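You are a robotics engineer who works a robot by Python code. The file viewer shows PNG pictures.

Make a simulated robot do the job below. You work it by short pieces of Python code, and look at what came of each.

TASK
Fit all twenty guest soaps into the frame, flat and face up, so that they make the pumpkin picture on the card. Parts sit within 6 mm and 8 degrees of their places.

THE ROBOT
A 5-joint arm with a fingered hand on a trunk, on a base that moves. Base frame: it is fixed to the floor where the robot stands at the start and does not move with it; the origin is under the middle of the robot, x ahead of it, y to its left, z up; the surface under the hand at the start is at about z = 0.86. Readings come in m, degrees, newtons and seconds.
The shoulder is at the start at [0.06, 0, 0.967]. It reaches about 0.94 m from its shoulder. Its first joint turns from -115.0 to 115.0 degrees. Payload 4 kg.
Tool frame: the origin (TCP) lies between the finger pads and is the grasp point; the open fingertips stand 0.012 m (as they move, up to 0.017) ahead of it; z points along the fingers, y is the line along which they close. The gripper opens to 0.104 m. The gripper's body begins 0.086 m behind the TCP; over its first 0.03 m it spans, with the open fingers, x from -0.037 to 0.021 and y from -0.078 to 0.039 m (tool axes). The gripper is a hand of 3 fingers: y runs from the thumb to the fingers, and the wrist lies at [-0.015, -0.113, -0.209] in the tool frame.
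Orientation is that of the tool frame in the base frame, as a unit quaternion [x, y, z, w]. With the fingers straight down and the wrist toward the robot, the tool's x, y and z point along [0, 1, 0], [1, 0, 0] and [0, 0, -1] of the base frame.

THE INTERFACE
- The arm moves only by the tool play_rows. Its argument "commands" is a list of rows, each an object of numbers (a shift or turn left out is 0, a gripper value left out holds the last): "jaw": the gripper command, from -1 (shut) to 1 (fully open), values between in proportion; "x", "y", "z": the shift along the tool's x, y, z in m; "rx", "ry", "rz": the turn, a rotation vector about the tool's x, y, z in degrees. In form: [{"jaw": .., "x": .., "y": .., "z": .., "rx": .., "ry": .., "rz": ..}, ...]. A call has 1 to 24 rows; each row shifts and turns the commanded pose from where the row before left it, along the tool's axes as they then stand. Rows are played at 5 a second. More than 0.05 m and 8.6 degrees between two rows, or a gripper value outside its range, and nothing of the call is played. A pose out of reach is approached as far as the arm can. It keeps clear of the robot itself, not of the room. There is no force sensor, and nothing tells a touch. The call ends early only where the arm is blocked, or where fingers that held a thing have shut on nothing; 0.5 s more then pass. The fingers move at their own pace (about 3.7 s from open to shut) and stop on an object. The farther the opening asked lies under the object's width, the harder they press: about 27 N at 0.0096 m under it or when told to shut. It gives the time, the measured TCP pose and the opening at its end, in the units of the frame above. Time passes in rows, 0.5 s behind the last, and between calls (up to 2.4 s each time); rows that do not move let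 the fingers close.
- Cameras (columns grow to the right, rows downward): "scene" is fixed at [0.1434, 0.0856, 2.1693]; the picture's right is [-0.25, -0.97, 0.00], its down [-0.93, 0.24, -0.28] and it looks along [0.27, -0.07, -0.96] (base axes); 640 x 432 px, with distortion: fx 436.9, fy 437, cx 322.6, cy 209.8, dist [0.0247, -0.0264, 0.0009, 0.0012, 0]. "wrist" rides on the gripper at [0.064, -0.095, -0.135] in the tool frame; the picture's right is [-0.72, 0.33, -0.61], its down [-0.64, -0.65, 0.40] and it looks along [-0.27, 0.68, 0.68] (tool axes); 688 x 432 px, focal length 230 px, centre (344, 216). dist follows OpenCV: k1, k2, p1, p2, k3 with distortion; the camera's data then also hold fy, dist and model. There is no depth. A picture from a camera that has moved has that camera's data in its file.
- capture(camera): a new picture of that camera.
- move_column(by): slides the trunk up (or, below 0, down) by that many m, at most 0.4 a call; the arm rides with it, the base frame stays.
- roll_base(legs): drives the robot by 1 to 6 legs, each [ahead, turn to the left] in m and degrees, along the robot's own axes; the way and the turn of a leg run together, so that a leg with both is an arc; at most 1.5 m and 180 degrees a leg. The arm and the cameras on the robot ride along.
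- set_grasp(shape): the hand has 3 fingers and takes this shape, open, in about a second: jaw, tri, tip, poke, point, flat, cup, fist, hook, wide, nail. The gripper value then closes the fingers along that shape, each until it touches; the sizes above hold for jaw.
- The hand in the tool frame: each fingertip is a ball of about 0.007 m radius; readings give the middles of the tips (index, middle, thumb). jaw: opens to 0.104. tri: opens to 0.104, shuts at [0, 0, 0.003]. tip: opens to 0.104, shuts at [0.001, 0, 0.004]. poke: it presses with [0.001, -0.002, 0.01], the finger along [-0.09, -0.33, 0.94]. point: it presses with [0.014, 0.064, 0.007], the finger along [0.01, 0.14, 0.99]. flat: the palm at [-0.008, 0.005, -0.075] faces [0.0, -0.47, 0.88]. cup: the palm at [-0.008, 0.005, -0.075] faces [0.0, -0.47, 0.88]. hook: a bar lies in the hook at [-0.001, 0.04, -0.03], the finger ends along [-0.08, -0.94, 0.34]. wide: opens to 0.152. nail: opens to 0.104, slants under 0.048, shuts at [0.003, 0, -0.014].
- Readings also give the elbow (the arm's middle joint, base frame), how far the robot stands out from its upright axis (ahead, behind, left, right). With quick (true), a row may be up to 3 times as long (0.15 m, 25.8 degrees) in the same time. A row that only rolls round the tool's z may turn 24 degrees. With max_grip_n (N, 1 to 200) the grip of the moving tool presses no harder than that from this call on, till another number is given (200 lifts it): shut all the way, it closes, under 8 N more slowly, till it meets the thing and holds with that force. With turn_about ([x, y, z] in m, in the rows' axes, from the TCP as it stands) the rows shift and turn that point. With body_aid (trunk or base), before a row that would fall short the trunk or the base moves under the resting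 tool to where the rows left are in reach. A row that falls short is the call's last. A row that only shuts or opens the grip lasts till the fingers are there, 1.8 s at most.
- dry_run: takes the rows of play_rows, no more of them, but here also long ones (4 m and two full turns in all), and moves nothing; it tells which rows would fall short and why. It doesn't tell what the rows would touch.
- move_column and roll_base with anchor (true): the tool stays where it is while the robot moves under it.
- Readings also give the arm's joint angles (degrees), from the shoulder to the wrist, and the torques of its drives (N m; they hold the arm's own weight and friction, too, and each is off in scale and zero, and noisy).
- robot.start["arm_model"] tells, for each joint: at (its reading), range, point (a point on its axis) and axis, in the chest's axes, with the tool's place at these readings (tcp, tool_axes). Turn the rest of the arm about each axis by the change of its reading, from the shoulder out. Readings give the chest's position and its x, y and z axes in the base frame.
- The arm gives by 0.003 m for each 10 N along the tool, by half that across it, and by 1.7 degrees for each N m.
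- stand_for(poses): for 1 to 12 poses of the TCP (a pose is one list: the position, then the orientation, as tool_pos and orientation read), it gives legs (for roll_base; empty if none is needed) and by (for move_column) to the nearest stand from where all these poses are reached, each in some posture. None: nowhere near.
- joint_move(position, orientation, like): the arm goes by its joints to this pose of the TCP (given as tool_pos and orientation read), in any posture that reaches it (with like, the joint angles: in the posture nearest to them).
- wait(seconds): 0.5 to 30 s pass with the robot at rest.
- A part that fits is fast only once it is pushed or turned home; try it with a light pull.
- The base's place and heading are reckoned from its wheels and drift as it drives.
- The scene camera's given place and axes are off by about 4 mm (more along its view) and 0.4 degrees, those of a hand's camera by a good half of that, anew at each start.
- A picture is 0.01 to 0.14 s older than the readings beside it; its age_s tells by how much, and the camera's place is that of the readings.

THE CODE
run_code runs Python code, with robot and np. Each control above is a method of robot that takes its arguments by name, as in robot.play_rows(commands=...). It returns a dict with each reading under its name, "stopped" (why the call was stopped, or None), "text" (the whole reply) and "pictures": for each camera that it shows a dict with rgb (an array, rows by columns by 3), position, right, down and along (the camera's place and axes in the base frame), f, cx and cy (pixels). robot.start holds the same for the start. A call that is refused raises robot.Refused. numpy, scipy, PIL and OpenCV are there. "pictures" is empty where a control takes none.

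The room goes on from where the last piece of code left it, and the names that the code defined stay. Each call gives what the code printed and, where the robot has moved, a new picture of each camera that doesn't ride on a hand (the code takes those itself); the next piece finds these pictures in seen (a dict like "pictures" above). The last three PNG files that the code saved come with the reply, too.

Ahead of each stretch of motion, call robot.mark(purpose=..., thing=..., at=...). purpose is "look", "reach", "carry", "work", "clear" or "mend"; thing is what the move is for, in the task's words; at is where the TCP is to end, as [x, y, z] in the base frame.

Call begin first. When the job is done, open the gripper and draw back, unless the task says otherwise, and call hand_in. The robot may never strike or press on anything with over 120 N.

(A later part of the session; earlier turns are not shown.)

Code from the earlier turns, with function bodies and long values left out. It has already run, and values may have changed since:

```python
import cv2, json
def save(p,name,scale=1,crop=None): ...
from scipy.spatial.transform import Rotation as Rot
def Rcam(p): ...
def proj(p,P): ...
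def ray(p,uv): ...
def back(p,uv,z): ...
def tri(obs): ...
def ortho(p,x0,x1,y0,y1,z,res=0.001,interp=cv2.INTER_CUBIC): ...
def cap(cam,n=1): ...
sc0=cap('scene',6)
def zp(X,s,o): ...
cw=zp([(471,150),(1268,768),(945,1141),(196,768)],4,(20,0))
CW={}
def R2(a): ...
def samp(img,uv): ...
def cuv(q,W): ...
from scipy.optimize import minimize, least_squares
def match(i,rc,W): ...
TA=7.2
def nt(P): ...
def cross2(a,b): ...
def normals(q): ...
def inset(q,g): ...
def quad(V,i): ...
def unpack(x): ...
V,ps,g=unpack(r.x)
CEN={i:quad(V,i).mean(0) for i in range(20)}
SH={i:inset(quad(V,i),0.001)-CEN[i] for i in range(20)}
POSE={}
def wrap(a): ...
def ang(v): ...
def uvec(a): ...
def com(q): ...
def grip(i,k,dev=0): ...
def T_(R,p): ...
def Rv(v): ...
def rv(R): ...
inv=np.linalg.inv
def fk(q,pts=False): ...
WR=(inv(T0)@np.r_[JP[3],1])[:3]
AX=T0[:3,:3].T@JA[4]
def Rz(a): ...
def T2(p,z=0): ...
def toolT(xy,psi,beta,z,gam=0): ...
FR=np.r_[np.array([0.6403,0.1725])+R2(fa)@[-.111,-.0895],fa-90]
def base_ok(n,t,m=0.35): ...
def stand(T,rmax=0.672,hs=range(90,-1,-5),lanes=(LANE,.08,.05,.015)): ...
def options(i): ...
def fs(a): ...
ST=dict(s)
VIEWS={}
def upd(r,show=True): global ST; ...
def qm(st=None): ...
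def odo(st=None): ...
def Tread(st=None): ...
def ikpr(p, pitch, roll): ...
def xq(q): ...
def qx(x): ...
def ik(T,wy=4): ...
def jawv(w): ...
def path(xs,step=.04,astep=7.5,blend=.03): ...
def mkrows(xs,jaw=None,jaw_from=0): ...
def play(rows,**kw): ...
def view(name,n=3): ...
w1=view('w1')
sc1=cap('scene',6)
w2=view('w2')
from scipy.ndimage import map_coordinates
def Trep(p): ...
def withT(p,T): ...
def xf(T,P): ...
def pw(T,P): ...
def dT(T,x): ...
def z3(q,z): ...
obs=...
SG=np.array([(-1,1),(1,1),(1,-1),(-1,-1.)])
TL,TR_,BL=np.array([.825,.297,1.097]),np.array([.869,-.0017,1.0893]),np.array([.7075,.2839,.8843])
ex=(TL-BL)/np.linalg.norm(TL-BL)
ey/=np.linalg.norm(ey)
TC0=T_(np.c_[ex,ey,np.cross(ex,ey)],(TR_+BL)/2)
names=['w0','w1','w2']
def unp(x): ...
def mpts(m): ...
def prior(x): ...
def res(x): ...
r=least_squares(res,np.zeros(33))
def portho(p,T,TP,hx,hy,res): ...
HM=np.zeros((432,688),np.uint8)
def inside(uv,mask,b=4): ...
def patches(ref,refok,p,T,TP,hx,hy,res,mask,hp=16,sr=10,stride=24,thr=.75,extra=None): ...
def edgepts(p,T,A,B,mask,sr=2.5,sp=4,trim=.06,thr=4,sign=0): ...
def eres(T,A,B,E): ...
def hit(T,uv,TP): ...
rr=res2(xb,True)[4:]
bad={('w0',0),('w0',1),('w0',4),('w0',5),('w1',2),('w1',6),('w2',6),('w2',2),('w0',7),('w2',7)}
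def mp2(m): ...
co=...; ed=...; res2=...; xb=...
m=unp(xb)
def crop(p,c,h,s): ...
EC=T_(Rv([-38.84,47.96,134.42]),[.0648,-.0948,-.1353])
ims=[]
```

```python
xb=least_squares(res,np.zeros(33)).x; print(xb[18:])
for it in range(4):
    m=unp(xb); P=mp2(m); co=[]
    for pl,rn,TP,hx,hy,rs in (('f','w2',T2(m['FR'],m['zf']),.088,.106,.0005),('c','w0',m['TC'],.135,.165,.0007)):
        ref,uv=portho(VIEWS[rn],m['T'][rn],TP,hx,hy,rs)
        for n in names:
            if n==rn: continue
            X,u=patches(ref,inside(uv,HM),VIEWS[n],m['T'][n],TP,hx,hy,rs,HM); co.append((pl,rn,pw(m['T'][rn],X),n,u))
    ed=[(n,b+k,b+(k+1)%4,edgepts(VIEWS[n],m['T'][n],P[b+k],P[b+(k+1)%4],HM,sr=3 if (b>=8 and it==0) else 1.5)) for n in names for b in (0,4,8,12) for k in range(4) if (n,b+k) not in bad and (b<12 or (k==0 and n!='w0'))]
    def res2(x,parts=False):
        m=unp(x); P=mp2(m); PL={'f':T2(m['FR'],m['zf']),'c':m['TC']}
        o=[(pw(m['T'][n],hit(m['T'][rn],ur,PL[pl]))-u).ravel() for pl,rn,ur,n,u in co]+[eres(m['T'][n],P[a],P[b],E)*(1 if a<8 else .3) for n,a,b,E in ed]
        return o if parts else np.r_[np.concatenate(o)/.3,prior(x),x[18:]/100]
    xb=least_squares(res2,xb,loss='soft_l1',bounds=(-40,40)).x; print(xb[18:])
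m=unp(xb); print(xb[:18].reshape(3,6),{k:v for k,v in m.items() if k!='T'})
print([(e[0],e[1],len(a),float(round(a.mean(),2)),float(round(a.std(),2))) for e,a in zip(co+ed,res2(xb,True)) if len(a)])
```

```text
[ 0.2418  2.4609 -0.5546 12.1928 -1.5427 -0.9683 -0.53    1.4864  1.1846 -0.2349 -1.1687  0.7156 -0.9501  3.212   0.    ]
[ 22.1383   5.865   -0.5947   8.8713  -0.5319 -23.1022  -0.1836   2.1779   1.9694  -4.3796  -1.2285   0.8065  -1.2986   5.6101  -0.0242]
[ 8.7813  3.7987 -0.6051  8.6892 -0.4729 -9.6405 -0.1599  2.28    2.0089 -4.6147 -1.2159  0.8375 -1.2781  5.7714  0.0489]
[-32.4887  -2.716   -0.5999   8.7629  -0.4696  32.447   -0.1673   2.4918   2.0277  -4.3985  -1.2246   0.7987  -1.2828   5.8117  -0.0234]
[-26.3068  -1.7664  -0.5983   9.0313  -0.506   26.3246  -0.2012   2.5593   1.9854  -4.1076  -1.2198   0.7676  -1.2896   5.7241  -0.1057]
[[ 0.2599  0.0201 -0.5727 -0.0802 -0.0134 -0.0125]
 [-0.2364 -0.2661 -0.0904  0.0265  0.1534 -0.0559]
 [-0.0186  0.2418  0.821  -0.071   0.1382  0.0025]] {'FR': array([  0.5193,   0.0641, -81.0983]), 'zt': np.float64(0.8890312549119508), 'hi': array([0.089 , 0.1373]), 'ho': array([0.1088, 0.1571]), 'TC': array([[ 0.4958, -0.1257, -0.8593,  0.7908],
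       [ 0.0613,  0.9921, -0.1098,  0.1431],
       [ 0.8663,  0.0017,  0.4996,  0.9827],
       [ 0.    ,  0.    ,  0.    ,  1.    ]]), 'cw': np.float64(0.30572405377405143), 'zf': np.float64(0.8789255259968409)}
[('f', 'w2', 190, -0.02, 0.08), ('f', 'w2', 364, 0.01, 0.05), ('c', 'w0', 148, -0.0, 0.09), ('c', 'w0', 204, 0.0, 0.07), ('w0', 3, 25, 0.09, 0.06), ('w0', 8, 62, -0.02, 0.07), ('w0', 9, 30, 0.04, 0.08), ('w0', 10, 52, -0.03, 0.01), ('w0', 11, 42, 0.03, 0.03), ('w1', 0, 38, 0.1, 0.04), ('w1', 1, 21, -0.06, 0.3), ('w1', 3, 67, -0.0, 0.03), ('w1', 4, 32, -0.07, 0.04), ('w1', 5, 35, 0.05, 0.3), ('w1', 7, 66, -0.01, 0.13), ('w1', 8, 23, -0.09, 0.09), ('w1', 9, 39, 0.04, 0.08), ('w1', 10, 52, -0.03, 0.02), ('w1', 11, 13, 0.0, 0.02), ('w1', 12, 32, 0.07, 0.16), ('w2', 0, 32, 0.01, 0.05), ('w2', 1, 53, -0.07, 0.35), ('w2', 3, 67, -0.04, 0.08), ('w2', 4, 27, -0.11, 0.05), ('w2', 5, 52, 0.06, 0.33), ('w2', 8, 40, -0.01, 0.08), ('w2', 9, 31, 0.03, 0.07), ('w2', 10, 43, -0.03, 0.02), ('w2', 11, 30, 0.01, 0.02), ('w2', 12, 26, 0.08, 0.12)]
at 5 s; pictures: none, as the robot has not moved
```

```python
xb=least_squares(res,np.zeros(33)).x
bad={('w0',0),('w0',1),('w0',4),('w0',5),('w0',7),('w2',7),('w1',2)}
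for it in range(4):
    m=unp(xb); P=mp2(m); co=[]
    for pl,rn,TP,hx,hy,rs in (('f','w2',T2(m['FR'],m['zf']),.088,.106,.0005),('c','w0',m['TC'],.135,.165,.0007)):
        ref,uv=portho(VIEWS[rn],m['T'][rn],TP,hx,hy,rs)
        for n in names:
            if n==rn: continue
            X,u=patches(ref,inside(uv,HM),VIEWS[n],m['T'][n],TP,hx,hy,rs,HM); co.append((pl,rn,pw(m['T'][rn],X),n,u))
    ed=[(n,b+k,b+(k+1)%4,edgepts(VIEWS[n],m['T'][n],P[b+k],P[b+(k+1)%4],HM,sr=3 if (b>=8 and it==0) else 1.5)) for n in names for b in (0,4,8,12) for k in range(4) if (n,b+k) not in bad and (b<12 or (k==0 and n!='w0'))]
    def res2(x,parts=False):
        m=unp(x); P=mp2(m); PL={'f':T2(m['FR'],m['zf']),'c':m['TC']}
        o=[(pw(m['T'][n],hit(m['T'][rn],ur,PL[pl]))-u).ravel() for pl,rn,ur,n,u in co]+[eres(m['T'][n],P[a],P[b],E)*(1 if a<8 and a not in(2,6) else .3) for n,a,b,E in ed]
        return o if parts else np.r_[np.concatenate(o)/.3,prior(x),x[18:]/100,(m['T']['w2'][2,3]-m['T']['w1'][2,3]-.1)/.0004]
    xb=least_squares(res2,xb,loss='soft_l1',bounds=(-40,40)).x
m=unp(xb); print(xb[:18].reshape(3,6),{k:v for k,v in m.items() if k!='T'})
MAP=m
Wv={n:withT(VIEWS[n],m['T'][n]) for n in names}
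def cp(X,c,h=30,s=10): return zp(X,s,(c[0]-h,c[1]-h))
for a,b in [((238,100),(233,145)),((288,440),(252,418)),((482,505),(430,466)),((460,198),(442,220)),((113,108),(155,152)),((158,440),(168,415))]:
    print(tri([(Wv['w1'],cp(a,(405,355))),(Wv['w2'],cp(b,(358,354)))]))
print('0',tri([(Wv['w0'],zp((48,424),4,(20,0))),(Wv['w2'],cp((110,130),(180,46)))]),tri([(Wv['w0'],zp((127,548),4,(20,0))),(Wv['w2'],cp((275,388),(180,46)))]),tri([(Wv['w0'],zp((138,582),4,(20,0))),(Wv['w2'],cp((262,500),(180,46)))]))
print('cardfoot',tri([(Wv['w0'],zp((91,755),4,(20,0))),(Wv['w1'],zp((364,88),2,(0,0))),(Wv['w2'],zp((349,192),2,(0,0)))]))
print('tray rim',tri([(Wv['w0'],zp((99,580),4,(20,0))),(Wv['w2'],zp((342,123),2,(0,0)))]))
save(sc1,'a.png',7,(165,45,365,265))
ims=[]
for n in ('w0','w0b','w2'):
    im=crop(VIEWS[n],(345,280),90,4)[0][:,60:-80]; ims.append(np.uint8(255*(im/255)**.55))
save(np.hstack(ims),'b.png')
```

```text
[[ 0.4035  0.0044 -0.4068 -0.0684 -0.016  -0.0083]
 [-0.3166 -0.2493 -0.1986  0.0411  0.1566 -0.0503]
 [-0.0615  0.2439  0.8589 -0.0571  0.1464  0.0077]] {'FR': array([  0.5452,   0.0683, -81.0918]), 'zt': np.float64(0.8885940120351314), 'hi': array([0.0891, 0.1113]), 'ho': array([0.1089, 0.1311]), 'TC': array([[ 0.4959, -0.1258, -0.8592,  0.7912],
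       [ 0.0612,  0.9921, -0.1099,  0.1433],
       [ 0.8662,  0.0019,  0.4996,  0.9824],
       [ 0.    ,  0.    ,  0.    ,  1.    ]]), 'cw': np.float64(0.3061408453874871), 'zf': np.float64(0.8784873812781584)}
(array([ 0.5341, -0.15  ,  0.8902]), [array([0. , 0.3]), array([-0. , -0.2])])
(array([ 0.502 , -0.17  ,  0.8885]), [array([0. , 0.1]), array([ 0. , -0.1])])
(array([ 0.5102, -0.2062,  0.8894]), [array([-0. , -0.3]), array([-0. ,  0.3])])
(array([ 0.5449, -0.1976,  0.8881]), [array([0., 0.]), array([-0., -0.])])
(array([ 0.5362, -0.1542,  0.8635]), [array([0.1, 0.4]), array([-0. , -0.4])])
(array([ 0.502 , -0.1718,  0.8651]), [array([-0. , -0.2]), array([-0. ,  0.1])])
0 (array([0.7824, 0.4164, 0.8789]), [array([0., 0.]), array([-0., -0.])]) (array([0.7608, 0.3648, 0.8804]), [array([-0.4, -0.2]), array([0.2, 0.3])]) (array([0.7609, 0.3653, 0.8578]), [array([0.2, 0.1]), array([-0.1, -0.1])])
cardfoot (array([0.7018, 0.3146, 0.8595]), [array([ 0.9, -0. ]), array([-0.2, -1.3]), array([-0.4,  0.9])])
tray rim (array([0.7496, 0.365 , 0.8687]), [array([-0.5, -0.3]), array([0.3, 0.3])])
at 5 s; pictures: a.png, b.png
```

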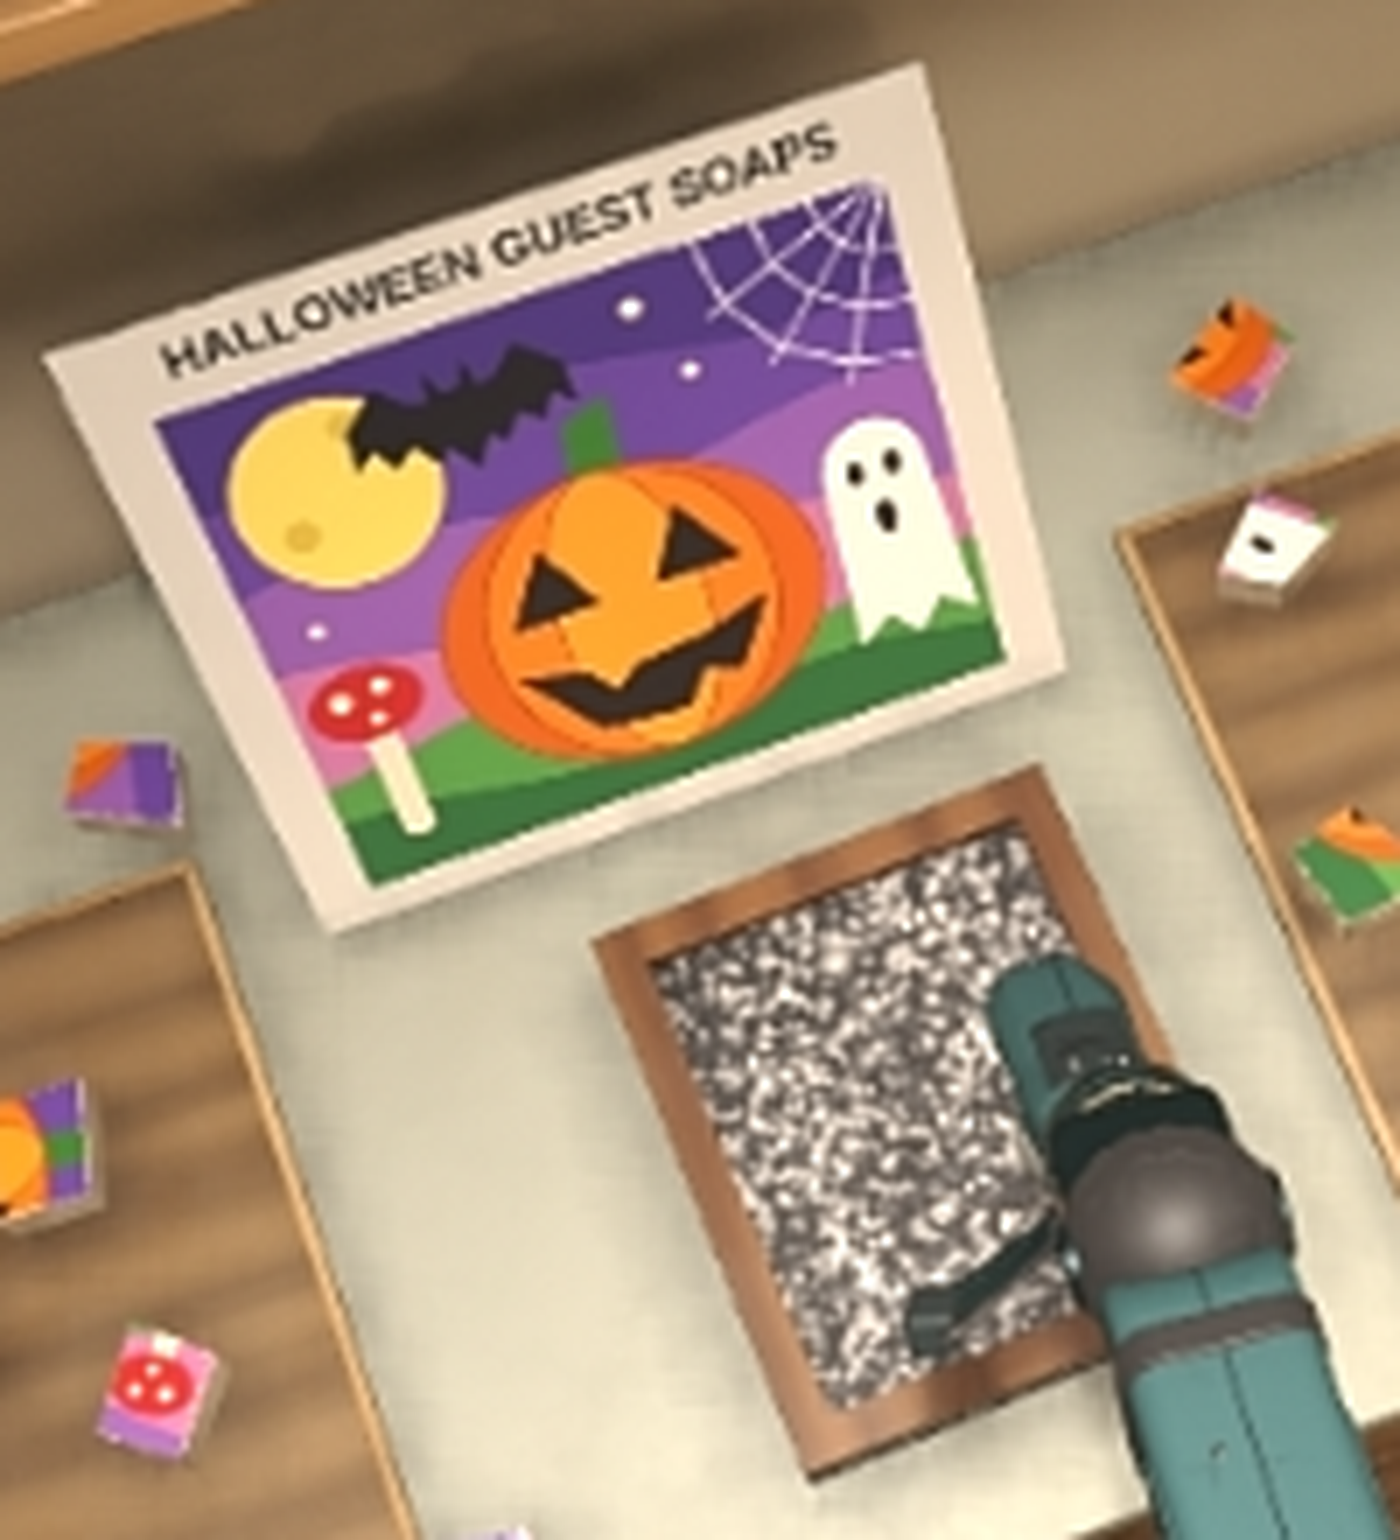

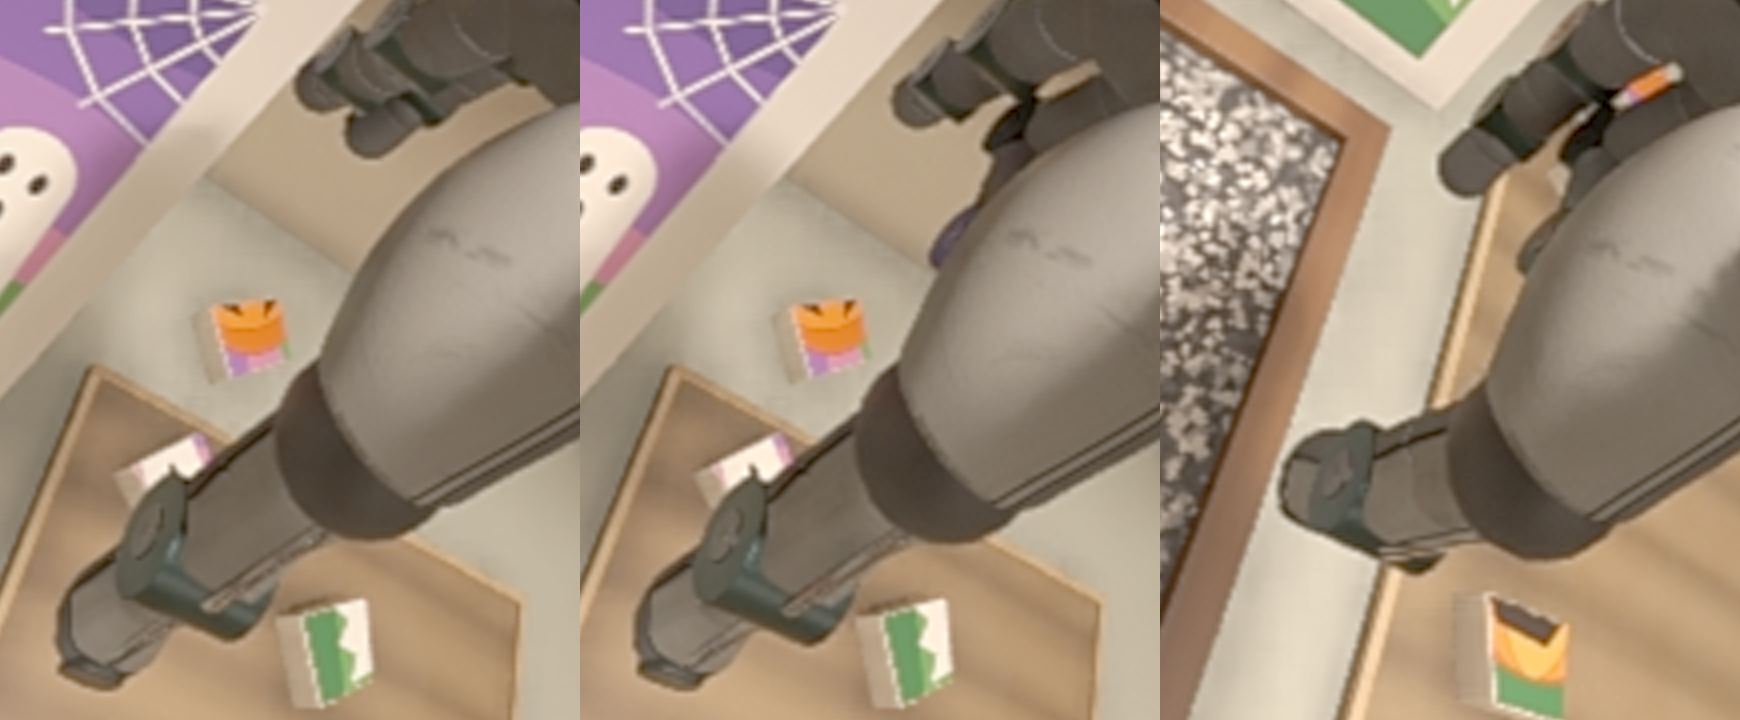

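```python
FR=MAP['FR'].copy(); ZF=MAP['zf']; ZT=MAP['zt']; TC=MAP['TC']; TH=.024; ZTAB=.8585; ZTRAY=.8635
P=mp2(MAP)
sp={0:(590,942),1:(1040,762),3:(808,1475),4:(648,964),5:(1020,815),7:(838,1412),8:(154,423),9:(882,176),10:(1006,660),11:(371,889)}
X=np.array([P[k] for k in sp]); U=zp(list(sp.values()),7,(165,45))
X=np.r_[X,[[.7018,.3146,.8595],[.7496,.365,.8687],[.7824,.4164,.881],[.5341,-.15,.889],[.502,-.17,.8885],[.5102,-.2062,.889],[.5449,-.1976,.888]]]
U=np.r_[U,zp([(333,936),(192,860),(66,810)],7,(165,45)),proj(sc0,z3(CW[19][[0,3,2,1]],.885))]
r=least_squares(lambda x:np.r_[(proj(withT(sc1,dT(Trep(sc1),x)),X)-U).ravel()/.4,x[:3]/5,x[3:]/.4],np.zeros(6)); print(r.x,r.fun.std())
TS=dT(Trep(sc1),r.x); SC=withT(sc1,TS)
ontray={1,2,3,4,6,8,12,13,18,19}
ZP={i:(ZTRAY if i in ontray else ZTAB)+TH for i in range(20)}
POSE0={i:POSE[i].copy() for i in POSE}
for i in range(20):
    a=back(SC,proj(sc0,z3([POSE0[i][:2],POSE0[i][:2]+.02*uvec(POSE0[i][2])],.885)),ZP[i]); POSE[i]=np.r_[a[0,:2],ang(a[1]-a[0])]
# card texture in picture coordinates
k=MAP['cw']/.22
def cardimg(n):
    u,v=np.meshgrid(np.arange(1250),np.arange(1000)); q=np.stack([(500-v)/1250*.22*k,(625-u)/1250*.22*k,0*u],-1)
    uv=pw(MAP['T'][n],xf(TC,q)).astype(np.float32); return cv2.remap(VIEWS[n]['rgb'],uv[...,0],uv[...,1],cv2.INTER_CUBIC).astype(np.float32),inside(uv,HM*0,2).astype(np.float32)[...,None]
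c0,_=cardimg('w0'); c2,m2=cardimg('w2'); bl=lambda a:cv2.GaussianBlur(a,(0,0),30)
CARD=np.clip(c0*((bl((c2*m2).sum(2))+1)/(bl((c0*m2).sum(2))+1))[...,None],0,255)
CARD=cv2.copyMakeBorder(CARD[8:-8,8:-12],8,8,8,12,cv2.BORDER_REPLICATE)
EC0=T_(Rv([-38.84,47.96,134.42]),[.0650,-.0948,-.1354])   # as reported
EC=T_(Rv([-38.84,47.96,134.42]),[.0650,-.0928,-.1374])    # as the fingertips show it
def hmask(p,grow=0):
    M_=np.zeros((432,688),np.uint8)
    cv2.fillPoly(M_,[np.int32(np.array([(740,385),(820,325),(1376,380),(1376,864),(1040,864),(865,610),(745,668),(690,650),(695,560),(715,495)])/2)],1)
    ft=np.array(p['st']['fingertips']); a=pw(EC,ft[0]); b=pw(EC,ft[2]); I=lambda v:tuple(int(round(x)) for x in v)
    cv2.line(M_,I(a),(392,198),1,20+grow); cv2.line(M_,I(a+[14,-14]),(392,198),1,27+grow); cv2.line(M_,I(b),(360,305),1,30+grow); cv2.line(M_,I(b+[9,2]),(360,305),1,42+grow); cv2.line(M_,I(b+[14,14]),(360,310),1,34+grow)
    return M_
from scipy.special import erf
def edge2(img,T,A,B,mask,sr=2.,sp=2.5):
    n=int(np.clip(np.linalg.norm(np.diff(pw(T,[A,B]),axis=0))/sp,5,30)); t=np.linspace(.1,.9,n)[:,None]; P=A+(B-A)*t
    uv=pw(T,P); e=pw(T,P+(B-A)*1e-3)-uv; e/=np.linalg.norm(e,axis=1)[:,None]; nn=np.c_[-e[:,1],e[:,0]]
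    ok=inside(uv+nn*3,mask,2)&inside(uv-nn*3,mask,2); uv,e,nn,t=uv[ok],e[ok],nn[ok],t[ok]
    if not len(uv): return np.zeros((0,5))
    hw=9; ss=np.arange(-sr-hw*.25,sr+hw*.25+.01,.25); pr=0
    for a in (-1.6,-.8,0,.8,1.6):
        g=(uv[:,None]+nn[:,None]*ss[None,:,None]+a*e[:,None]).astype(np.float32); pr=pr+cv2.remap(img,g[...,0],g[...,1],cv2.INTER_CUBIC)/5
    u=np.arange(-hw,hw+1)*.25; st=erf(u/.9)*np.exp(-(u/3)**2); st/=np.linalg.norm(st); ln=np.exp(-(u/.7)**2); ln-=ln.mean(); ln/=np.linalg.norm(ln)
    Wn=np.lib.stride_tricks.sliding_window_view(pr,2*hw+1,axis=1)
    sc=((Wn@st)**2).sum(2)+1.0*3*np.maximum((Wn@ln).mean(2),0)**2; s2=ss[hw:-hw]; o=[]
    for k in range(len(uv)):
        gg=sc[k]; pk=[j for j in range(1,len(gg)-1) if gg[j]>=gg[j-1] and gg[j]>gg[j+1] and gg[j]>max(1500,.3*gg.max())]
        if not pk: continue
        j=max(pk,key=lambda j:gg[j]*np.exp(-(s2[j]/sr)**2)); d=s2[j]+.125*(gg[j-1]-gg[j+1])/(gg[j-1]-2*gg[j]+gg[j+1]); o.append(np.r_[t[k],uv[k]+nn[k]*d,nn[k]])
    return np.array(o).reshape(-1,5)
def gridin(q,res,mg):
    g=np.arange(-.04,.04,res); G=np.stack(np.meshgrid(g,g),-1).reshape(-1,2); n=normals(q)
    return G[(G@n.T-(q*n).sum(1)<-mg).all(1)]
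TEX={}
def texof(i,G):
    if i in TEX: return samp(TEX[i],np.stack([160-G[:,1]*4000,160-G[:,0]*4000],-1))
    return samp(CARD,cuv(G+CEN[i],.22))
def photo(I,Tm,G):
    n=len(G); A=np.zeros((n,3,7))
    for c in range(3): A[:,c,c]=Tm[:,c]
    A[:,:,3]=50; A[:,:,4]=Tm*G[:,:1]*30; A[:,:,5]=Tm*G[:,1:]*30; A[:,:,6]=Tm*Tm/255; A=A.reshape(-1,7); b=I.ravel()
    return A@np.linalg.solve(A.T@A+1e-3*np.eye(7),A.T@b)-b
def fimg(p,sg=0):
    a=p['rgb'].astype(np.float32); return cv2.GaussianBlur(a,(0,0),sg) if sg else a
def fitp(i,vs,fun,x0,pri,shape=False,it=3,we=1.,wp=1.,masks=None,sr=2.):
    # fun(x) gives for each view the camera's pose in the soap's frame (origin: middle of its top)
    x=np.r_[x0,np.zeros(8 if shape else 0)].astype(float); n=len(x0); masks=masks or [hmask(p) for p in vs]
    shp=lambda x:SH[i]+(x[n:].reshape(4,2)/1000 if shape else 0)
    for k in range(it):
        Ts=fun(x[:n]); q=shp(x); Q=z3(q,0); D=[]
        for p,T,mk in zip(vs,Ts,masks):
            G=gridin(q,.0009,.0028 if k==0 else .0018); G=G[inside(pw(T,z3(G,0)),mk)]
            D.append((fimg(p,.9 if k==0 else .5),G,texof(i,G),[edge2(fimg(p),T,Q[j],Q[(j+1)%4],mk,sr=sr+1 if k==0 else sr) for j in range(4)]))
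        def f(x,parts=False):
            Q=z3(shp(x),0); a=[];b=[]
            for T,(im,G,Tm,E) in zip(fun(x[:n]),D):
                uv=pw(T,z3(G,0)); I=np.stack([map_coordinates(im[...,c],[uv[:,1],uv[:,0]],order=1,mode='nearest',output=float) for c in range(3)],1)
                a.append(photo(I,Tm,G)); b+=[eres(T,Q[j],Q[(j+1)%4],E[j]) for j in range(4)]
            if parts: return a,b
            e=np.concatenate(b)/.3; e=np.sign(e)*np.sqrt(np.log1p(e*e))
            return np.r_[np.concatenate(a)/30*wp,e*we,pri(x[:n]),x[n:]/1.5]
        xx=x.copy(); r=least_squares(lambda d:f(xx+d),np.zeros(len(x)),jac=lambda d:np.stack([(f(xx+d+h)-f(xx+d-h))/.1 for h in np.eye(len(x))*.05],1),max_nfev=15,xtol=1e-3,ftol=1e-4); x=xx+r.x
    a,b=f(x,True); sd=np.sqrt(np.diag(inv(r.jac.T@r.jac+1e-9*np.eye(len(x)))))
    return x[:n],shp(x),'photo %s edges %s sd %s'%([round(float(v.std()),1) for v in a],' '.join('%d:%.2f'%(len(e),np.median(e)) if len(e) else '-' for e in b),sd[:n].round(2))
def coarse(i,p,T,pose,z,rng=.03,da=(-6,-3,0,3,6)):
    G=gridin(SH[i],.0025,.001); Tm=texof(i,G); im=fimg(p,1.); best=(1e9,); mk=hmask(p)
    g=np.arange(-rng,rng+1e-6,.001); D=np.stack(np.meshgrid(g,g),-1).reshape(-1,1,2)
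    for a in da:
        uv=pw(T,z3(G@R2(pose[2]+a).T+pose[:2]+D,z)); I=samp(im,uv); w=inside(uv,mk)[...,None]
        k=np.clip((I*Tm*w).sum((1,2))/((Tm*Tm*w).sum((1,2))+1),.6,1.6)[:,None,None]
        c=np.sqrt((((I/k-Tm)**2)*w).sum((1,2))/(3*w.sum((1,2))+1))+25*(1-w.mean((1,2)))+1e3*(w.mean((1,2))<.5); j=c.argmin()
        if c[j]<best[0]: best=(c[j],np.r_[pose[:2]+D[j,0],pose[2]+a])
    return best
def overlay(p,items,c,h=45,s=6):
    im,g=crop(p,c,h,s)
    for T,Q,col in items: cv2.polylines(im,[np.int32(np.round(g(pw(T,Q))*8))],True,col,1,cv2.LINE_AA,3)
    return im
def pov(i,p,T,h=45,s=6,extra=()): return overlay(p,[(T,z3(SH[i],0),(0,255,255)),(T,z3(SH[i],-TH),(0,0,255))]+list(extra),pw(T,[0,0,-.008]),h,s)
ims=[]
for i,ns in ((19,['w1','w2']),(0,['w0','w2']),(18,['w0']),(13,['w0']),(11,['w0'])):
    vs=[VIEWS[n] for n in ns]
    fun=lambda x:[inv(T2(POSE[i]+x[:3]*[.001,.001,1],ZP[i]+x[3]/1000))@MAP['T'][n] for n in ns]
    x,q,info=fitp(i,vs,fun,np.zeros(4),lambda x:x/[10,10,10,3 if len(ns)>1 else .5],masks=[HM*0]*2,it=4); print(i,x,info)
    ims.append(pov(i,vs[0],fun(x)[0],30,6))
save(np.hstack(ims),'a.png')
```

```text
[-0.9973  1.364   0.9266  0.1537 -0.1109 -0.0499] 0.6921987071767959
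19 [ 0.6289 -1.9559  2.1901  0.1322] photo [10.7, 11.1] edges 8:-0.62 11:-0.36 7:-0.58 13:-0.12 8:-0.48 9:-0.42 7:-0.55 10:-0.97 sd [0.1  0.21 0.13 0.2 ]
0 [-4.8288  4.4843 -5.2347 -1.131 ] photo [25.4, 15.3] edges 4:0.97 1:-1.49 11:-1.77 5:-0.01 7:1.32 10:-1.55 8:-1.20 9:1.27 sd [0.11 0.13 0.18 0.15]
18 [ 0.0953 -1.5082  1.0494 -0.6891] photo [5.5] edges 13:0.35 10:-0.43 14:0.24 7:0.70 sd [0.07 0.24 0.2  0.47]
13 [ 2.0119 -2.1067 -1.1276 -1.5876] photo [11.6] edges 7:0.39 5:-0.32 8:-0.78 6:0.84 sd [0.18 0.38 0.28 0.47]
11 [ 1.7122 -0.1711  1.1606 -0.7841] photo [11.9] edges 7:0.09 6:-0.10 6:-0.28 5:0.50 sd [0.32 0.26 0.28 0.49]
at 5 s; pictures: a.png
```

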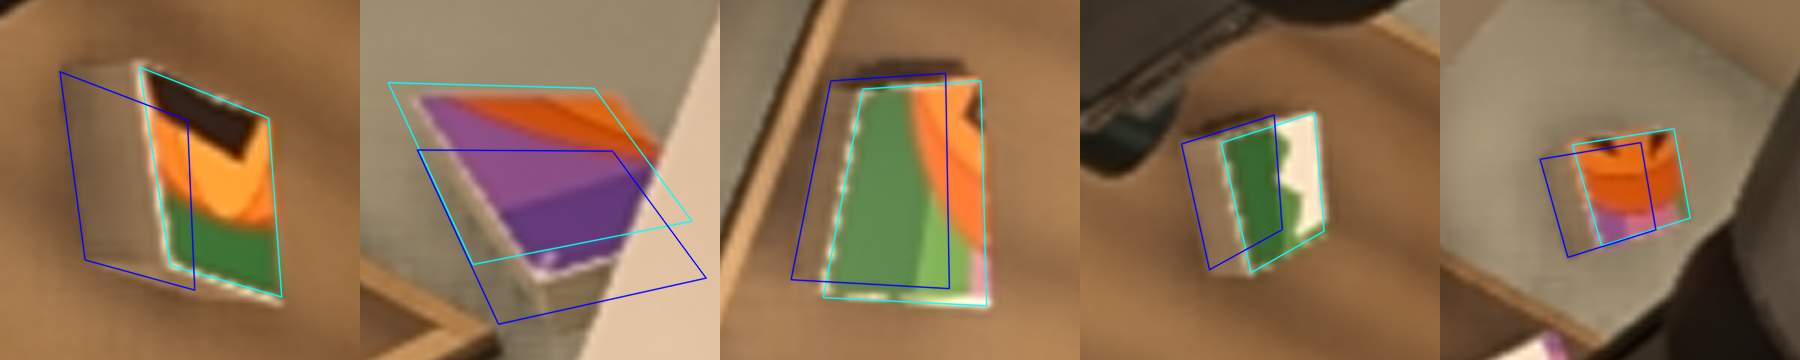

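```python
from scipy.spatial import cKDTree
SH={i:inset(quad(V,i),0.0006)-CEN[i] for i in range(20)}
OFF=T_(np.eye(3),[-.002,0,-.002])   # odometry frame -> map
ZC=1.0675
def Tch(st=None): return T2(odo(st),ZC)
def Tavg(Ts,w): 
    w=np.array(w,float)/sum(w); return T_(Rot.from_matrix([T[:3,:3] for T in Ts]).mean(weights=w).as_matrix(),w@np.array([T[:3,3] for T in Ts]))
def tool_odo(p): st=p['st']; return Tavg([Tread(st),Tch(st)@fk(qm(st)),Trep(p)@inv(EC0)],[1,1,.5])
def cam_map(p): return OFF@tool_odo(p)@EC
def base_nt():
    T=OFF@Tch(); return np.r_[nt(T[:3,3]),ang(T[:3,0])-TA]
def Tb(b): return T2(np.r_[R2(TA)@b[:2],b[2]+TA],ZC+OFF[2,3])
g=np.stack(np.meshgrid(np.arange(-.142,.17,.008),np.arange(-.182,.183,.007)),-1).reshape(-1,2); cp_=xf(TC,z3(g,0))
CARDT=cKDTree(np.concatenate([cp_+np.r_[uvec(TA)*d,0] for d in np.arange(0,.2,.012)]))
SPH=np.array([(0,.036,.003,.009),(0,-.036,.003,.009),(0,.045,-.03,.014),(0,.035,-.07,.025),(-.005,0,-.09,.033),(-.008,-.04,-.11,.036),(0,-.045,-.03,.015),(0,-.04,-.07,.022),(.064,-.095,-.137,.025),(-.015,-.075,-.16,.042),(-.015,-.113,-.209,.048)])
def armpts(q):
    T,o=fk(q,True); return np.r_[xf(T,SPH[:,:3]),np.linspace(o[2],o[3],7),np.linspace(o[1],o[2],5)],np.r_[SPH[:,3],[.05]*7,[.055]*5]
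def clear(P,r):
    a=nt(P); c=(CARDT.query(P)[0]-r).min(); w=(.935-a[:,0]-r).min()
    k=(np.linalg.norm(np.maximum(np.c_[a[:,0]-.35,.82-a[:,1]],0),axis=1)-r).min(); return np.array([c,w,k])
BODY=np.array([(.135,.2),(.15,.05),(.135,-.1),(-.05,-.15),(-.26,-.15),(-.26,.15),(-.05,.21)])
def body_ok(b): return (BODY@R2(b[2]).T)[:,0].max()+b[0]<.305 and base_ok(b[0],b[1],.345)
def step(b,d,tau):
    ch=d*np.sinc(tau/360); return np.r_[b[:2]+ch*uvec(b[2]+tau/2),b[2]+tau]
def sweep(b,legs):
    o=[]
    for d,tau in legs:
        n=int(max(abs(d)/.025,abs(tau)/3))+1; o+=[step(b,d*u,tau*u) for u in np.arange(1,n+1)/n]; b=o[-1]
    return o
def drive_plan(T,npref,rmin=.295,rmax=.682,q=None,b0=None,wn=.04,hpref=90,verbose=True):
    w=nt(xf(T,WR)); a=wrap(ang(T[:3,:3]@AX)-TA)
    if abs(a)>90: a=wrap(a+180)
    b0=base_nt() if b0 is None else b0; u=uvec(a); c=[]
    for t1 in [0]+[h-b0[2] for h in range(60,112,2) if abs(h-b0[2])>4]:
        for ta in ([0,-2,2,-4,4,-6,6,-9,9,-12,12,-16,16,-20,20,-25,25,-30,30] if t1==0 else [0]):
            h1=b0[2]+t1+ta
            for t2 in [0]+[h-h1 for h in range(0,96,5) if abs(h-h1)>4]:
                h=h1+t2
                if abs(a-h)>106.5: continue
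                e=uvec(b0[2]+t1+ta/2)
                if abs(cross2(e,u))<.15: continue
                ch,r=np.linalg.solve(np.c_[e,u],w-b0[:2]-.06*uvec(h))
                if not rmin<r<rmax or abs(ch)>1.4: continue
                n=b0[0]+ch*e[0]
                cost=(abs(t1)+abs(t2)+abs(ta)+abs(h-hpref))/45+.6*((t1!=0)+(t2!=0))+((n-npref)/wn)**2*.5
                c.append((cost,[l for l in ([0,t1],[ch/np.sinc(ta/360),ta],[0,t2]) if abs(l[0])>.004 or l[1]!=0],r))
    c.sort(key=lambda x:x[0])
    for cost,legs,r in c:
        sw=sweep(b0,legs) or [b0]
        if all(body_ok(b) for b in sw):
            if verbose: print('legs',np.round(legs,3).tolist(),'end',sw[-1].round(3),'a %.1f r %.3f'%(a,r))
            return [[float(x) for x in l] for l in legs],sw[-1]
    raise RuntimeError('no stand')
def drive_clear(legs,q):
    P,r=armpts(q); return np.min([clear(xf(Tb(b),P),r) for b in sweep(base_nt(),legs)],0)
def drive(legs):
    if not legs: return
    c=drive_clear(legs,qm()); assert c.min()>.015,c
    o=odo(); r=upd(robot.roll_base(legs=legs)); e=o
    for d,t in legs: e=step(e,d,t)
    print('drove; odo-plan',odo()-e,'base',base_nt(),'t',r['t'])
    if r.get('stopped'): print(r['text']); raise RuntimeError('stopped')
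ZB=.0035; DEP=.005
def graspT(i,k,dev,beta,dep=None):
    c,psi,w,_=grip(i,k,dev); return toolT(c,psi,beta,-(dep or DEP))@T_(np.eye(3),[0,.0004,-ZB]),w
def up(T,h): return T_(T[:3,:3],T[:3,3]+[0,0,h])
def target(i): return T2(FR,ZF+TH)@T2(np.r_[CEN[i],0])
def path_clear(xs,b=None):
    B=OFF@Tch() if b is None else Tb(b); o=[]
    for x in xs:
        P,r=armpts(qx(x)); P=xf(B,P); o.append(np.r_[clear(P,r),(P[:,2]-r).min()])
    return np.min(o,0)
def at_(T): return [round(float(v),3) for v in (inv(OFF)@T)[:3,3]]
for beta in (-4,-6,-8):
    G,w=graspT(13,3,0,beta)
    legs,b=drive_plan(T2(POSE[13],ZP[13])@G,0.01); print(drive_clear(legs,qm()))
    l2,b2=drive_plan(target(13)@G,.02,b0=b)
    print(qx(ik(inv(Tb(b))@up(T2(POSE[13],ZP[13])@G,.05))[0]),qx(ik(inv(Tb(b2))@target(13)@G)[0]))
```

```text
legs [[0.0, 99.2], [-0.816, 0.0]] end [ 0.026 -0.816 92.   ] a 28.7 r 0.668
[0.2714 0.3772 0.26  ]
legs [[0.858, -2.0]] end [ 0.011  0.042 90.   ] a -6.4 r 0.337
[63.3295 60.9813 43.3694 38.4702 -6.637 ] [ 96.3488  12.8727 134.1522  -4.204   -6.635 ]
legs [[0.0, 97.2], [-0.786, 0.0]] end [-0.002 -0.786 90.   ] a 26.1 r 0.677
[0.2714 0.3772 0.26  ]
legs [[0.851, -2.0]] end [ 0.013  0.064 88.   ] a -9.0 r 0.335
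[63.938  64.2529 37.1759 41.1626 -9.9157] [ 96.9574  12.7333 134.3929  -4.5349  -9.9137]
legs [[0.0, 97.2], [-0.745, 0.0]] end [-0.002 -0.745 90.   ] a 23.5 r 0.659
[0.2714 0.3772 0.26  ]
legs [[0.833, -2.0]] end [ 0.012  0.087 88.   ] a -11.5 r 0.338
[ 66.5045  58.2589  48.587   35.4265 -13.1534] [ 99.5241  13.1885 133.8077  -4.7239 -13.1516]
at 5 s; pictures: none, as the robot has not moved
```

```python
NAME={3:'moon top',9:'bat on moon',1:'bat wing',6:'stars and web',7:'web corner',17:'moon bottom',10:'moon and pumpkin',2:'pumpkin stem',0:'pumpkin shoulder',15:'ghost head',4:'toadstool cap',11:'pumpkin left cheek',5:'pumpkin face',14:'pumpkin right cheek',12:'ghost mouth',16:'toadstool stalk',8:'pumpkin bottom left',19:'pumpkin chin',18:'pumpkin bottom right',13:'ghost hem'}
def nm(i): return 'guest soap (%s)'%NAME[i]
G,w=graspT(13,3,0,-6); Tg=T2(POSE[13],ZP[13])@G
legs,b=drive_plan(Tg,0.01)
robot.mark(purpose='reach',thing=nm(13),at=at_(Tg))
drive(legs); print(ST['text'])
p=view('d1'); save(p,'a.png',1.5)
```

```text
legs [[0.0, 97.2], [-0.786, 0.0]] end [-0.002 -0.786 90.   ] a 26.1 r 0.677
drove; odo-plan [-0.0632 -0.0108 -4.6   ] base [-0.0663 -0.7892 85.4   ] t 13.3
t: 13.3
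tool_pos: [-0.0033, -0.291, 1.081]
orientation: [-0.031, 1.0, -0.001, 0.002]
gripper_width: 0.0574
shape: tip
fingertips: [[0.0002, 0.0356, 0.0041], [-0.0089, -0.0041, -0.0478], [-0.0001, -0.0365, 0.0026]]
joint angles: [-0.5, -7.9, 0.0, 123.1, 0.0, 28.0, -0.3]
joint torques: [0.65, -7.38, -1.75, -8.6, -0.27, -0.29, -0.07]
elbow: [0.0378, -0.7371, 1.4094]
trunk travel left (down, up): [-0.58, 0.41]
robot x, y, heading: [0.0351, -0.7913, 92.6]
stands out: [0.556, 0.286, 0.326, 0.326]
chest position: [0.0401, -0.7894, 1.0669]
chest axes: [[-0.0464, 0.9989, -0.0003], [-0.9989, -0.0464, -0.0001], [-0.0001, 0.0003, 1.0]]
at 13 s; pictures: scene, a.png
```

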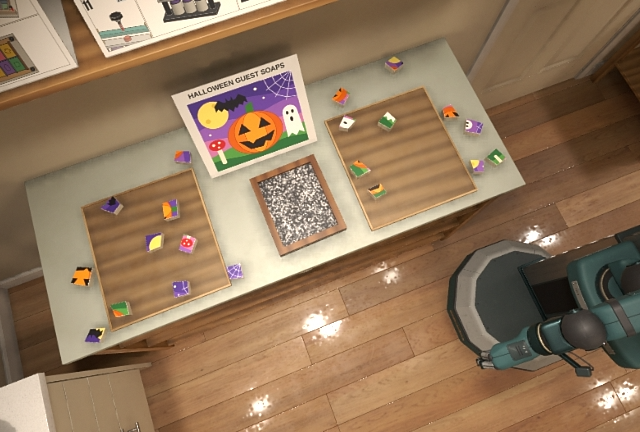

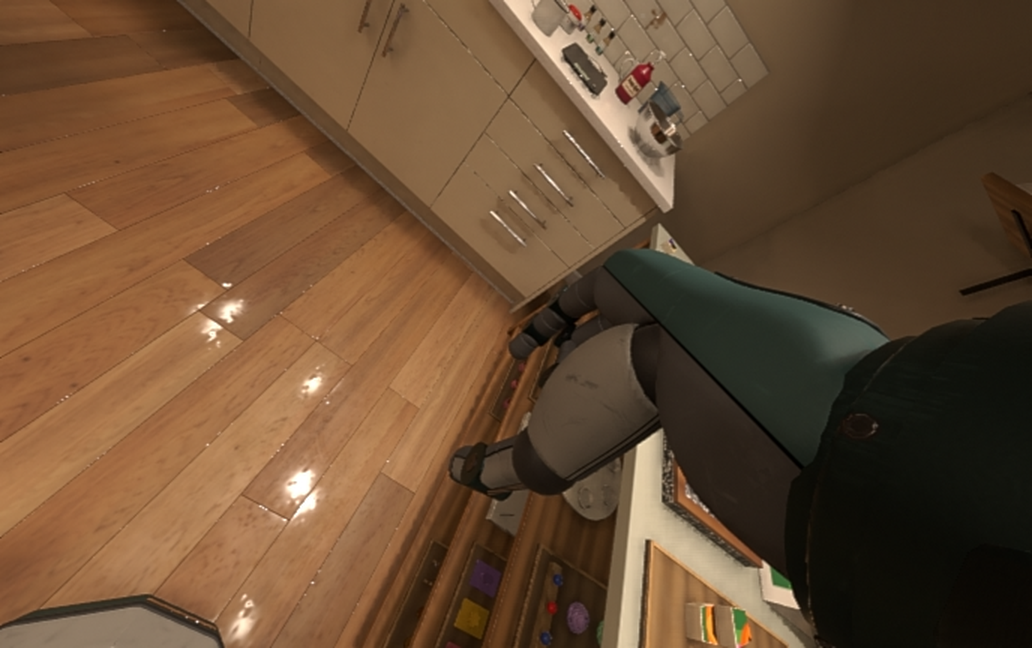

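```python
p=VIEWS['d1']; im=np.uint8(255*(p['rgb']/255)**.6)
T=cam_map(p)
im2=cv2.resize(im[130:,250:560],None,fx=4,fy=4,interpolation=cv2.INTER_CUBIC)
for n,z,col in ((.35,.8585,(0,255,255)),(.37,0,(255,0,0)),(.37,.1,(255,255,0)),(.37,.3,(0,255,0)),(.37,.5,(0,0,255))):
    L=z3(np.c_[np.full(30,n),np.linspace(-.66,.73,30)]@R2(TA).T,z); uv=(pw(T,L)-[250,130]+.5)*4
    for u in uv: cv2.circle(im2,tuple(np.int32(u)),2,col,-1)
save(im2,'a.png')
sc2=cap('scene',6); im=np.uint8(255*(sc2['rgb']/255)**.7); save(im,'b.png',3,(60,180,640,432))
```

```text
at 13 s; pictures: a.png, b.png
```

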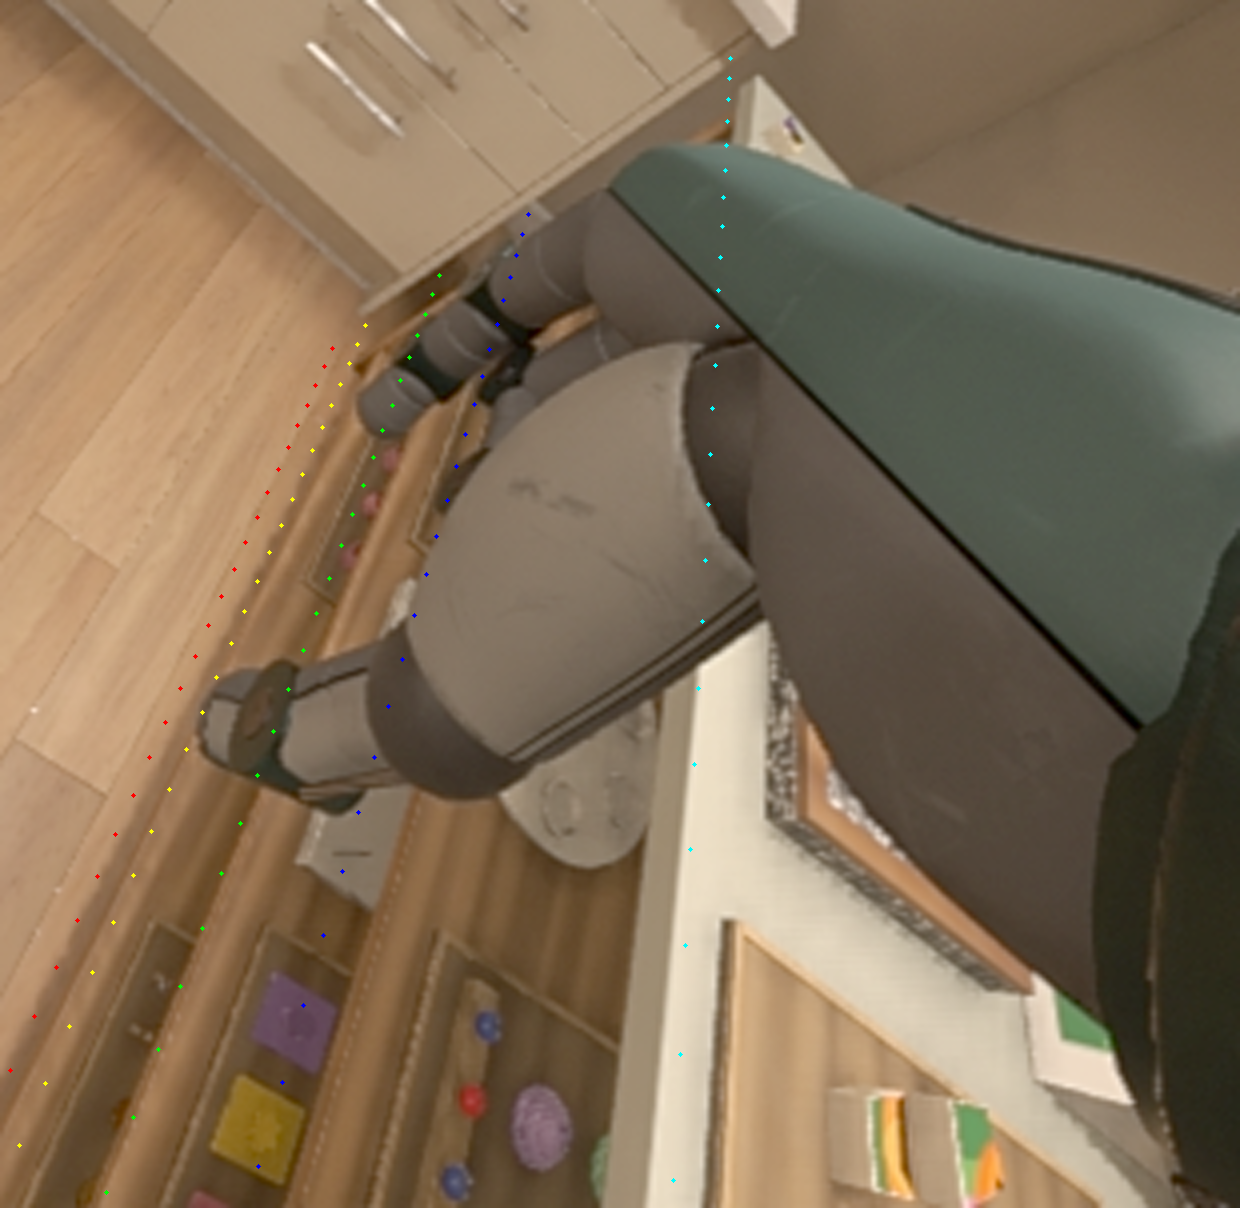

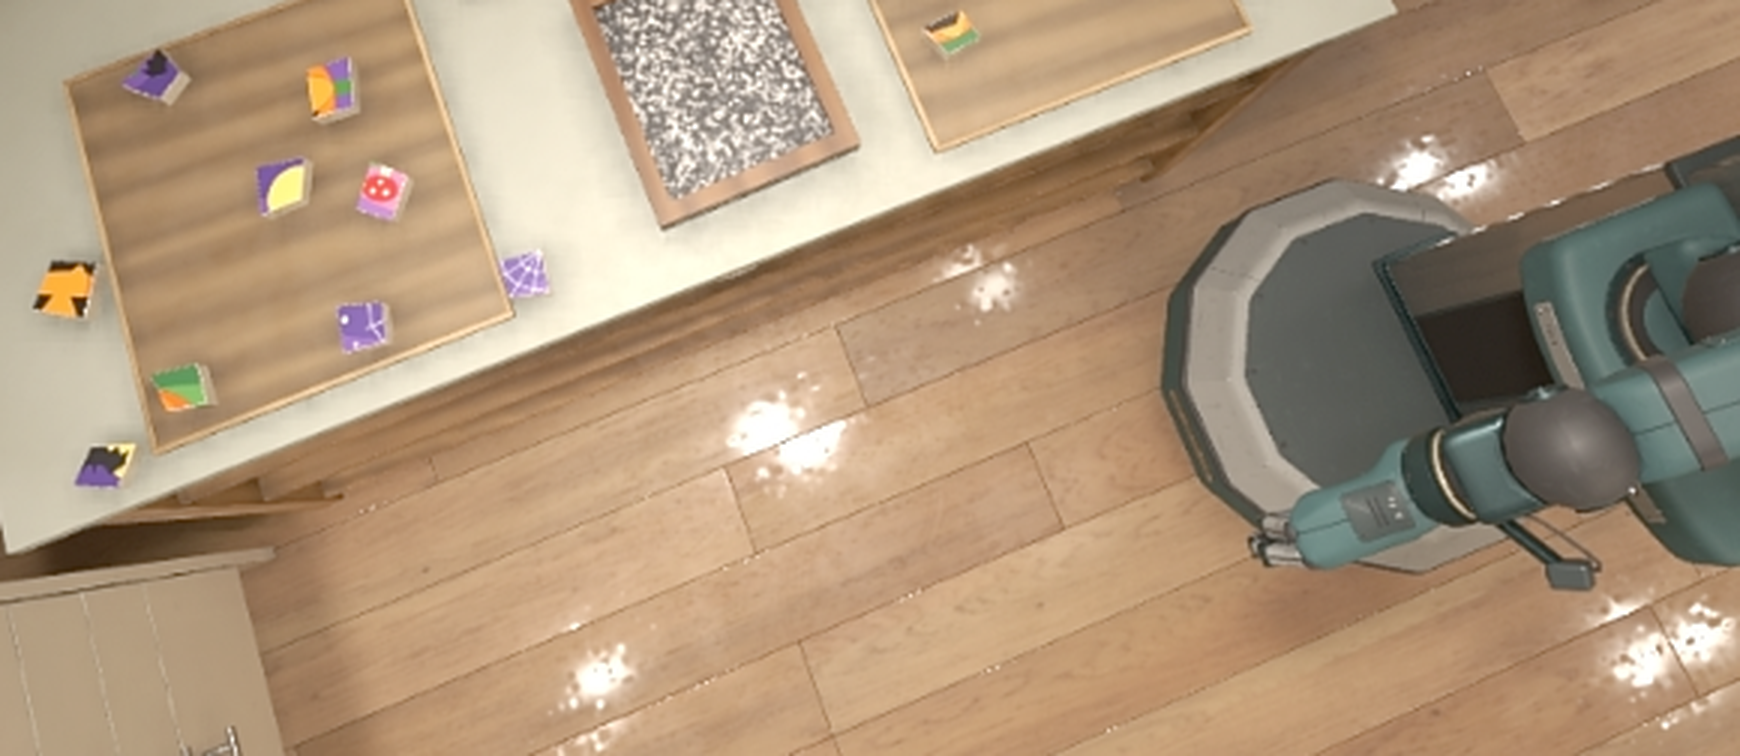

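```python
p=VIEWS['d1']; T=cam_map(p)
tb=back(SC,zp([(157,911),(1311,460),(1115,96),(62,456)],2.5,(0,0)),ZTAB); print(nt(tb))
trR=back(SC,zp([(833,293),(1061,218),(1193,476),(930,576)],2.5,(0,0)),.869); trR[0]=back(SC,zp((1114,532),7,(165,45)),.869)
trL=back(SC,zp([(204,518),(481,421),(578,713),(279,827)],2.5,(0,0)),.869); print(nt(trR),nt(trL))
P=mp2(MAP)
X=np.array([tb[0],trR[3],P[2],P[1],np.r_[P[2][:2],ZTAB],np.r_[POSE[9][:2],.882]]); U=zp([(757,75),(742,920),(815,838),(1033,992),(767,815),(795,128)],4,(250,130))
eu=zp([(695,665),(643,1200)],4,(250,130))
c=odo()
def Tx(x): return T2([c[0]+x[0],c[1]+x[1],x[2]])@T2([-c[0],-c[1],0])
def f(x):
    Tn=Tx(x)@T; l=pw(Tn,[tb[0],tb[0]*.2+tb[1]*.8]); d=l[1]-l[0]
    return np.r_[(pw(Tn,X)-U).ravel(),cross2(d/np.linalg.norm(d),eu-l[0])]
r=least_squares(f,np.zeros(3)); print(r.x,r.fun.round(1)); OFF=Tx(r.x)@OFF; print(base_nt())
Tn=cam_map(p); pp=withT(p,Tn)
def nz(p,uv):
    d=ray(p,uv)[0]; return np.r_[nt(p['position'])[0],p['position'][2]],np.r_[nt(d)[0],d[2]]
for u in [(335,1100),(143,1100),(20,1100)]:
    o,d=nz(pp,zp(u,4,(250,130))); print(u,[round(o[1]+d[1]/d[0]*(n-o[0]),3) for n in (.36,.37,.38,.39)])
X,Y=np.meshgrid(np.arange(.56,.25,-.001),np.arange(.9,-.9,-.001),indexing='ij')
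uv=proj(SC,z3(np.stack([X,Y],-1)@R2(TA).T,0.)).astype(np.float32); a=cv2.remap(sc2['rgb'],uv[...,0],uv[...,1],cv2.INTER_CUBIC)
Z,Y=np.meshgrid(np.arange(.9,-.05,-.001),np.arange(.9,-.9,-.001),indexing='ij')
uv=pw(Tn,np.concatenate([np.stack([Y*0+.37,Y],-1)@R2(TA).T,Z[...,None]],-1)).astype(np.float32); b=cv2.remap(p['rgb'],uv[...,0],uv[...,1],cv2.INTER_CUBIC)
save(np.uint8(255*(np.vstack([a,b])/255)**.6),'a.png')
B=OFF@Tch(); ims=[]
for z in (.1,.2):
    X,Y=np.meshgrid(np.arange(.4,-.4,-.001),np.arange(.4,-.4,-.001),indexing='ij'); uv=proj(SC,xf(B,np.stack([X,Y,X*0+z-ZC],-1))).astype(np.float32); a=cv2.remap(sc2['rgb'],uv[...,0],uv[...,1],cv2.INTER_CUBIC)
    cv2.ellipse(a,(400,400),(326,286),0,0,360,(0,255,255)); ims.append(a)
save(np.hstack(ims),'b.png')
```

```text
[[ 0.3563  0.7837]
 [ 0.3541 -0.691 ]
 [ 0.9331 -0.6988]
 [ 0.9423  0.7809]]
[[ 0.7885 -0.1819]
 [ 0.7802 -0.5415]
 [ 0.3876 -0.5386]
 [ 0.3898 -0.1822]] [[0.7893 0.6266]
 [0.7869 0.27  ]
 [0.3899 0.2701]
 [0.3931 0.6286]]
[0.0434 0.0056 3.22  ] [-0.4 -0.3 -1.1  0.2 -2.3 -4.4  0.4  1.8 -1.7  2.  -1.1  1.   1.7  2.6]
[-0.0226 -0.7892 88.62  ]
(335, 1100) [np.float64(0.604), np.float64(0.591), np.float64(0.577), np.float64(0.564)]
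(143, 1100) [np.float64(0.361), np.float64(0.342), np.float64(0.323), np.float64(0.304)]
(20, 1100) [np.float64(0.132), np.float64(0.108), np.float64(0.084), np.float64(0.06)]
at 13 s; pictures: a.png, b.png
```

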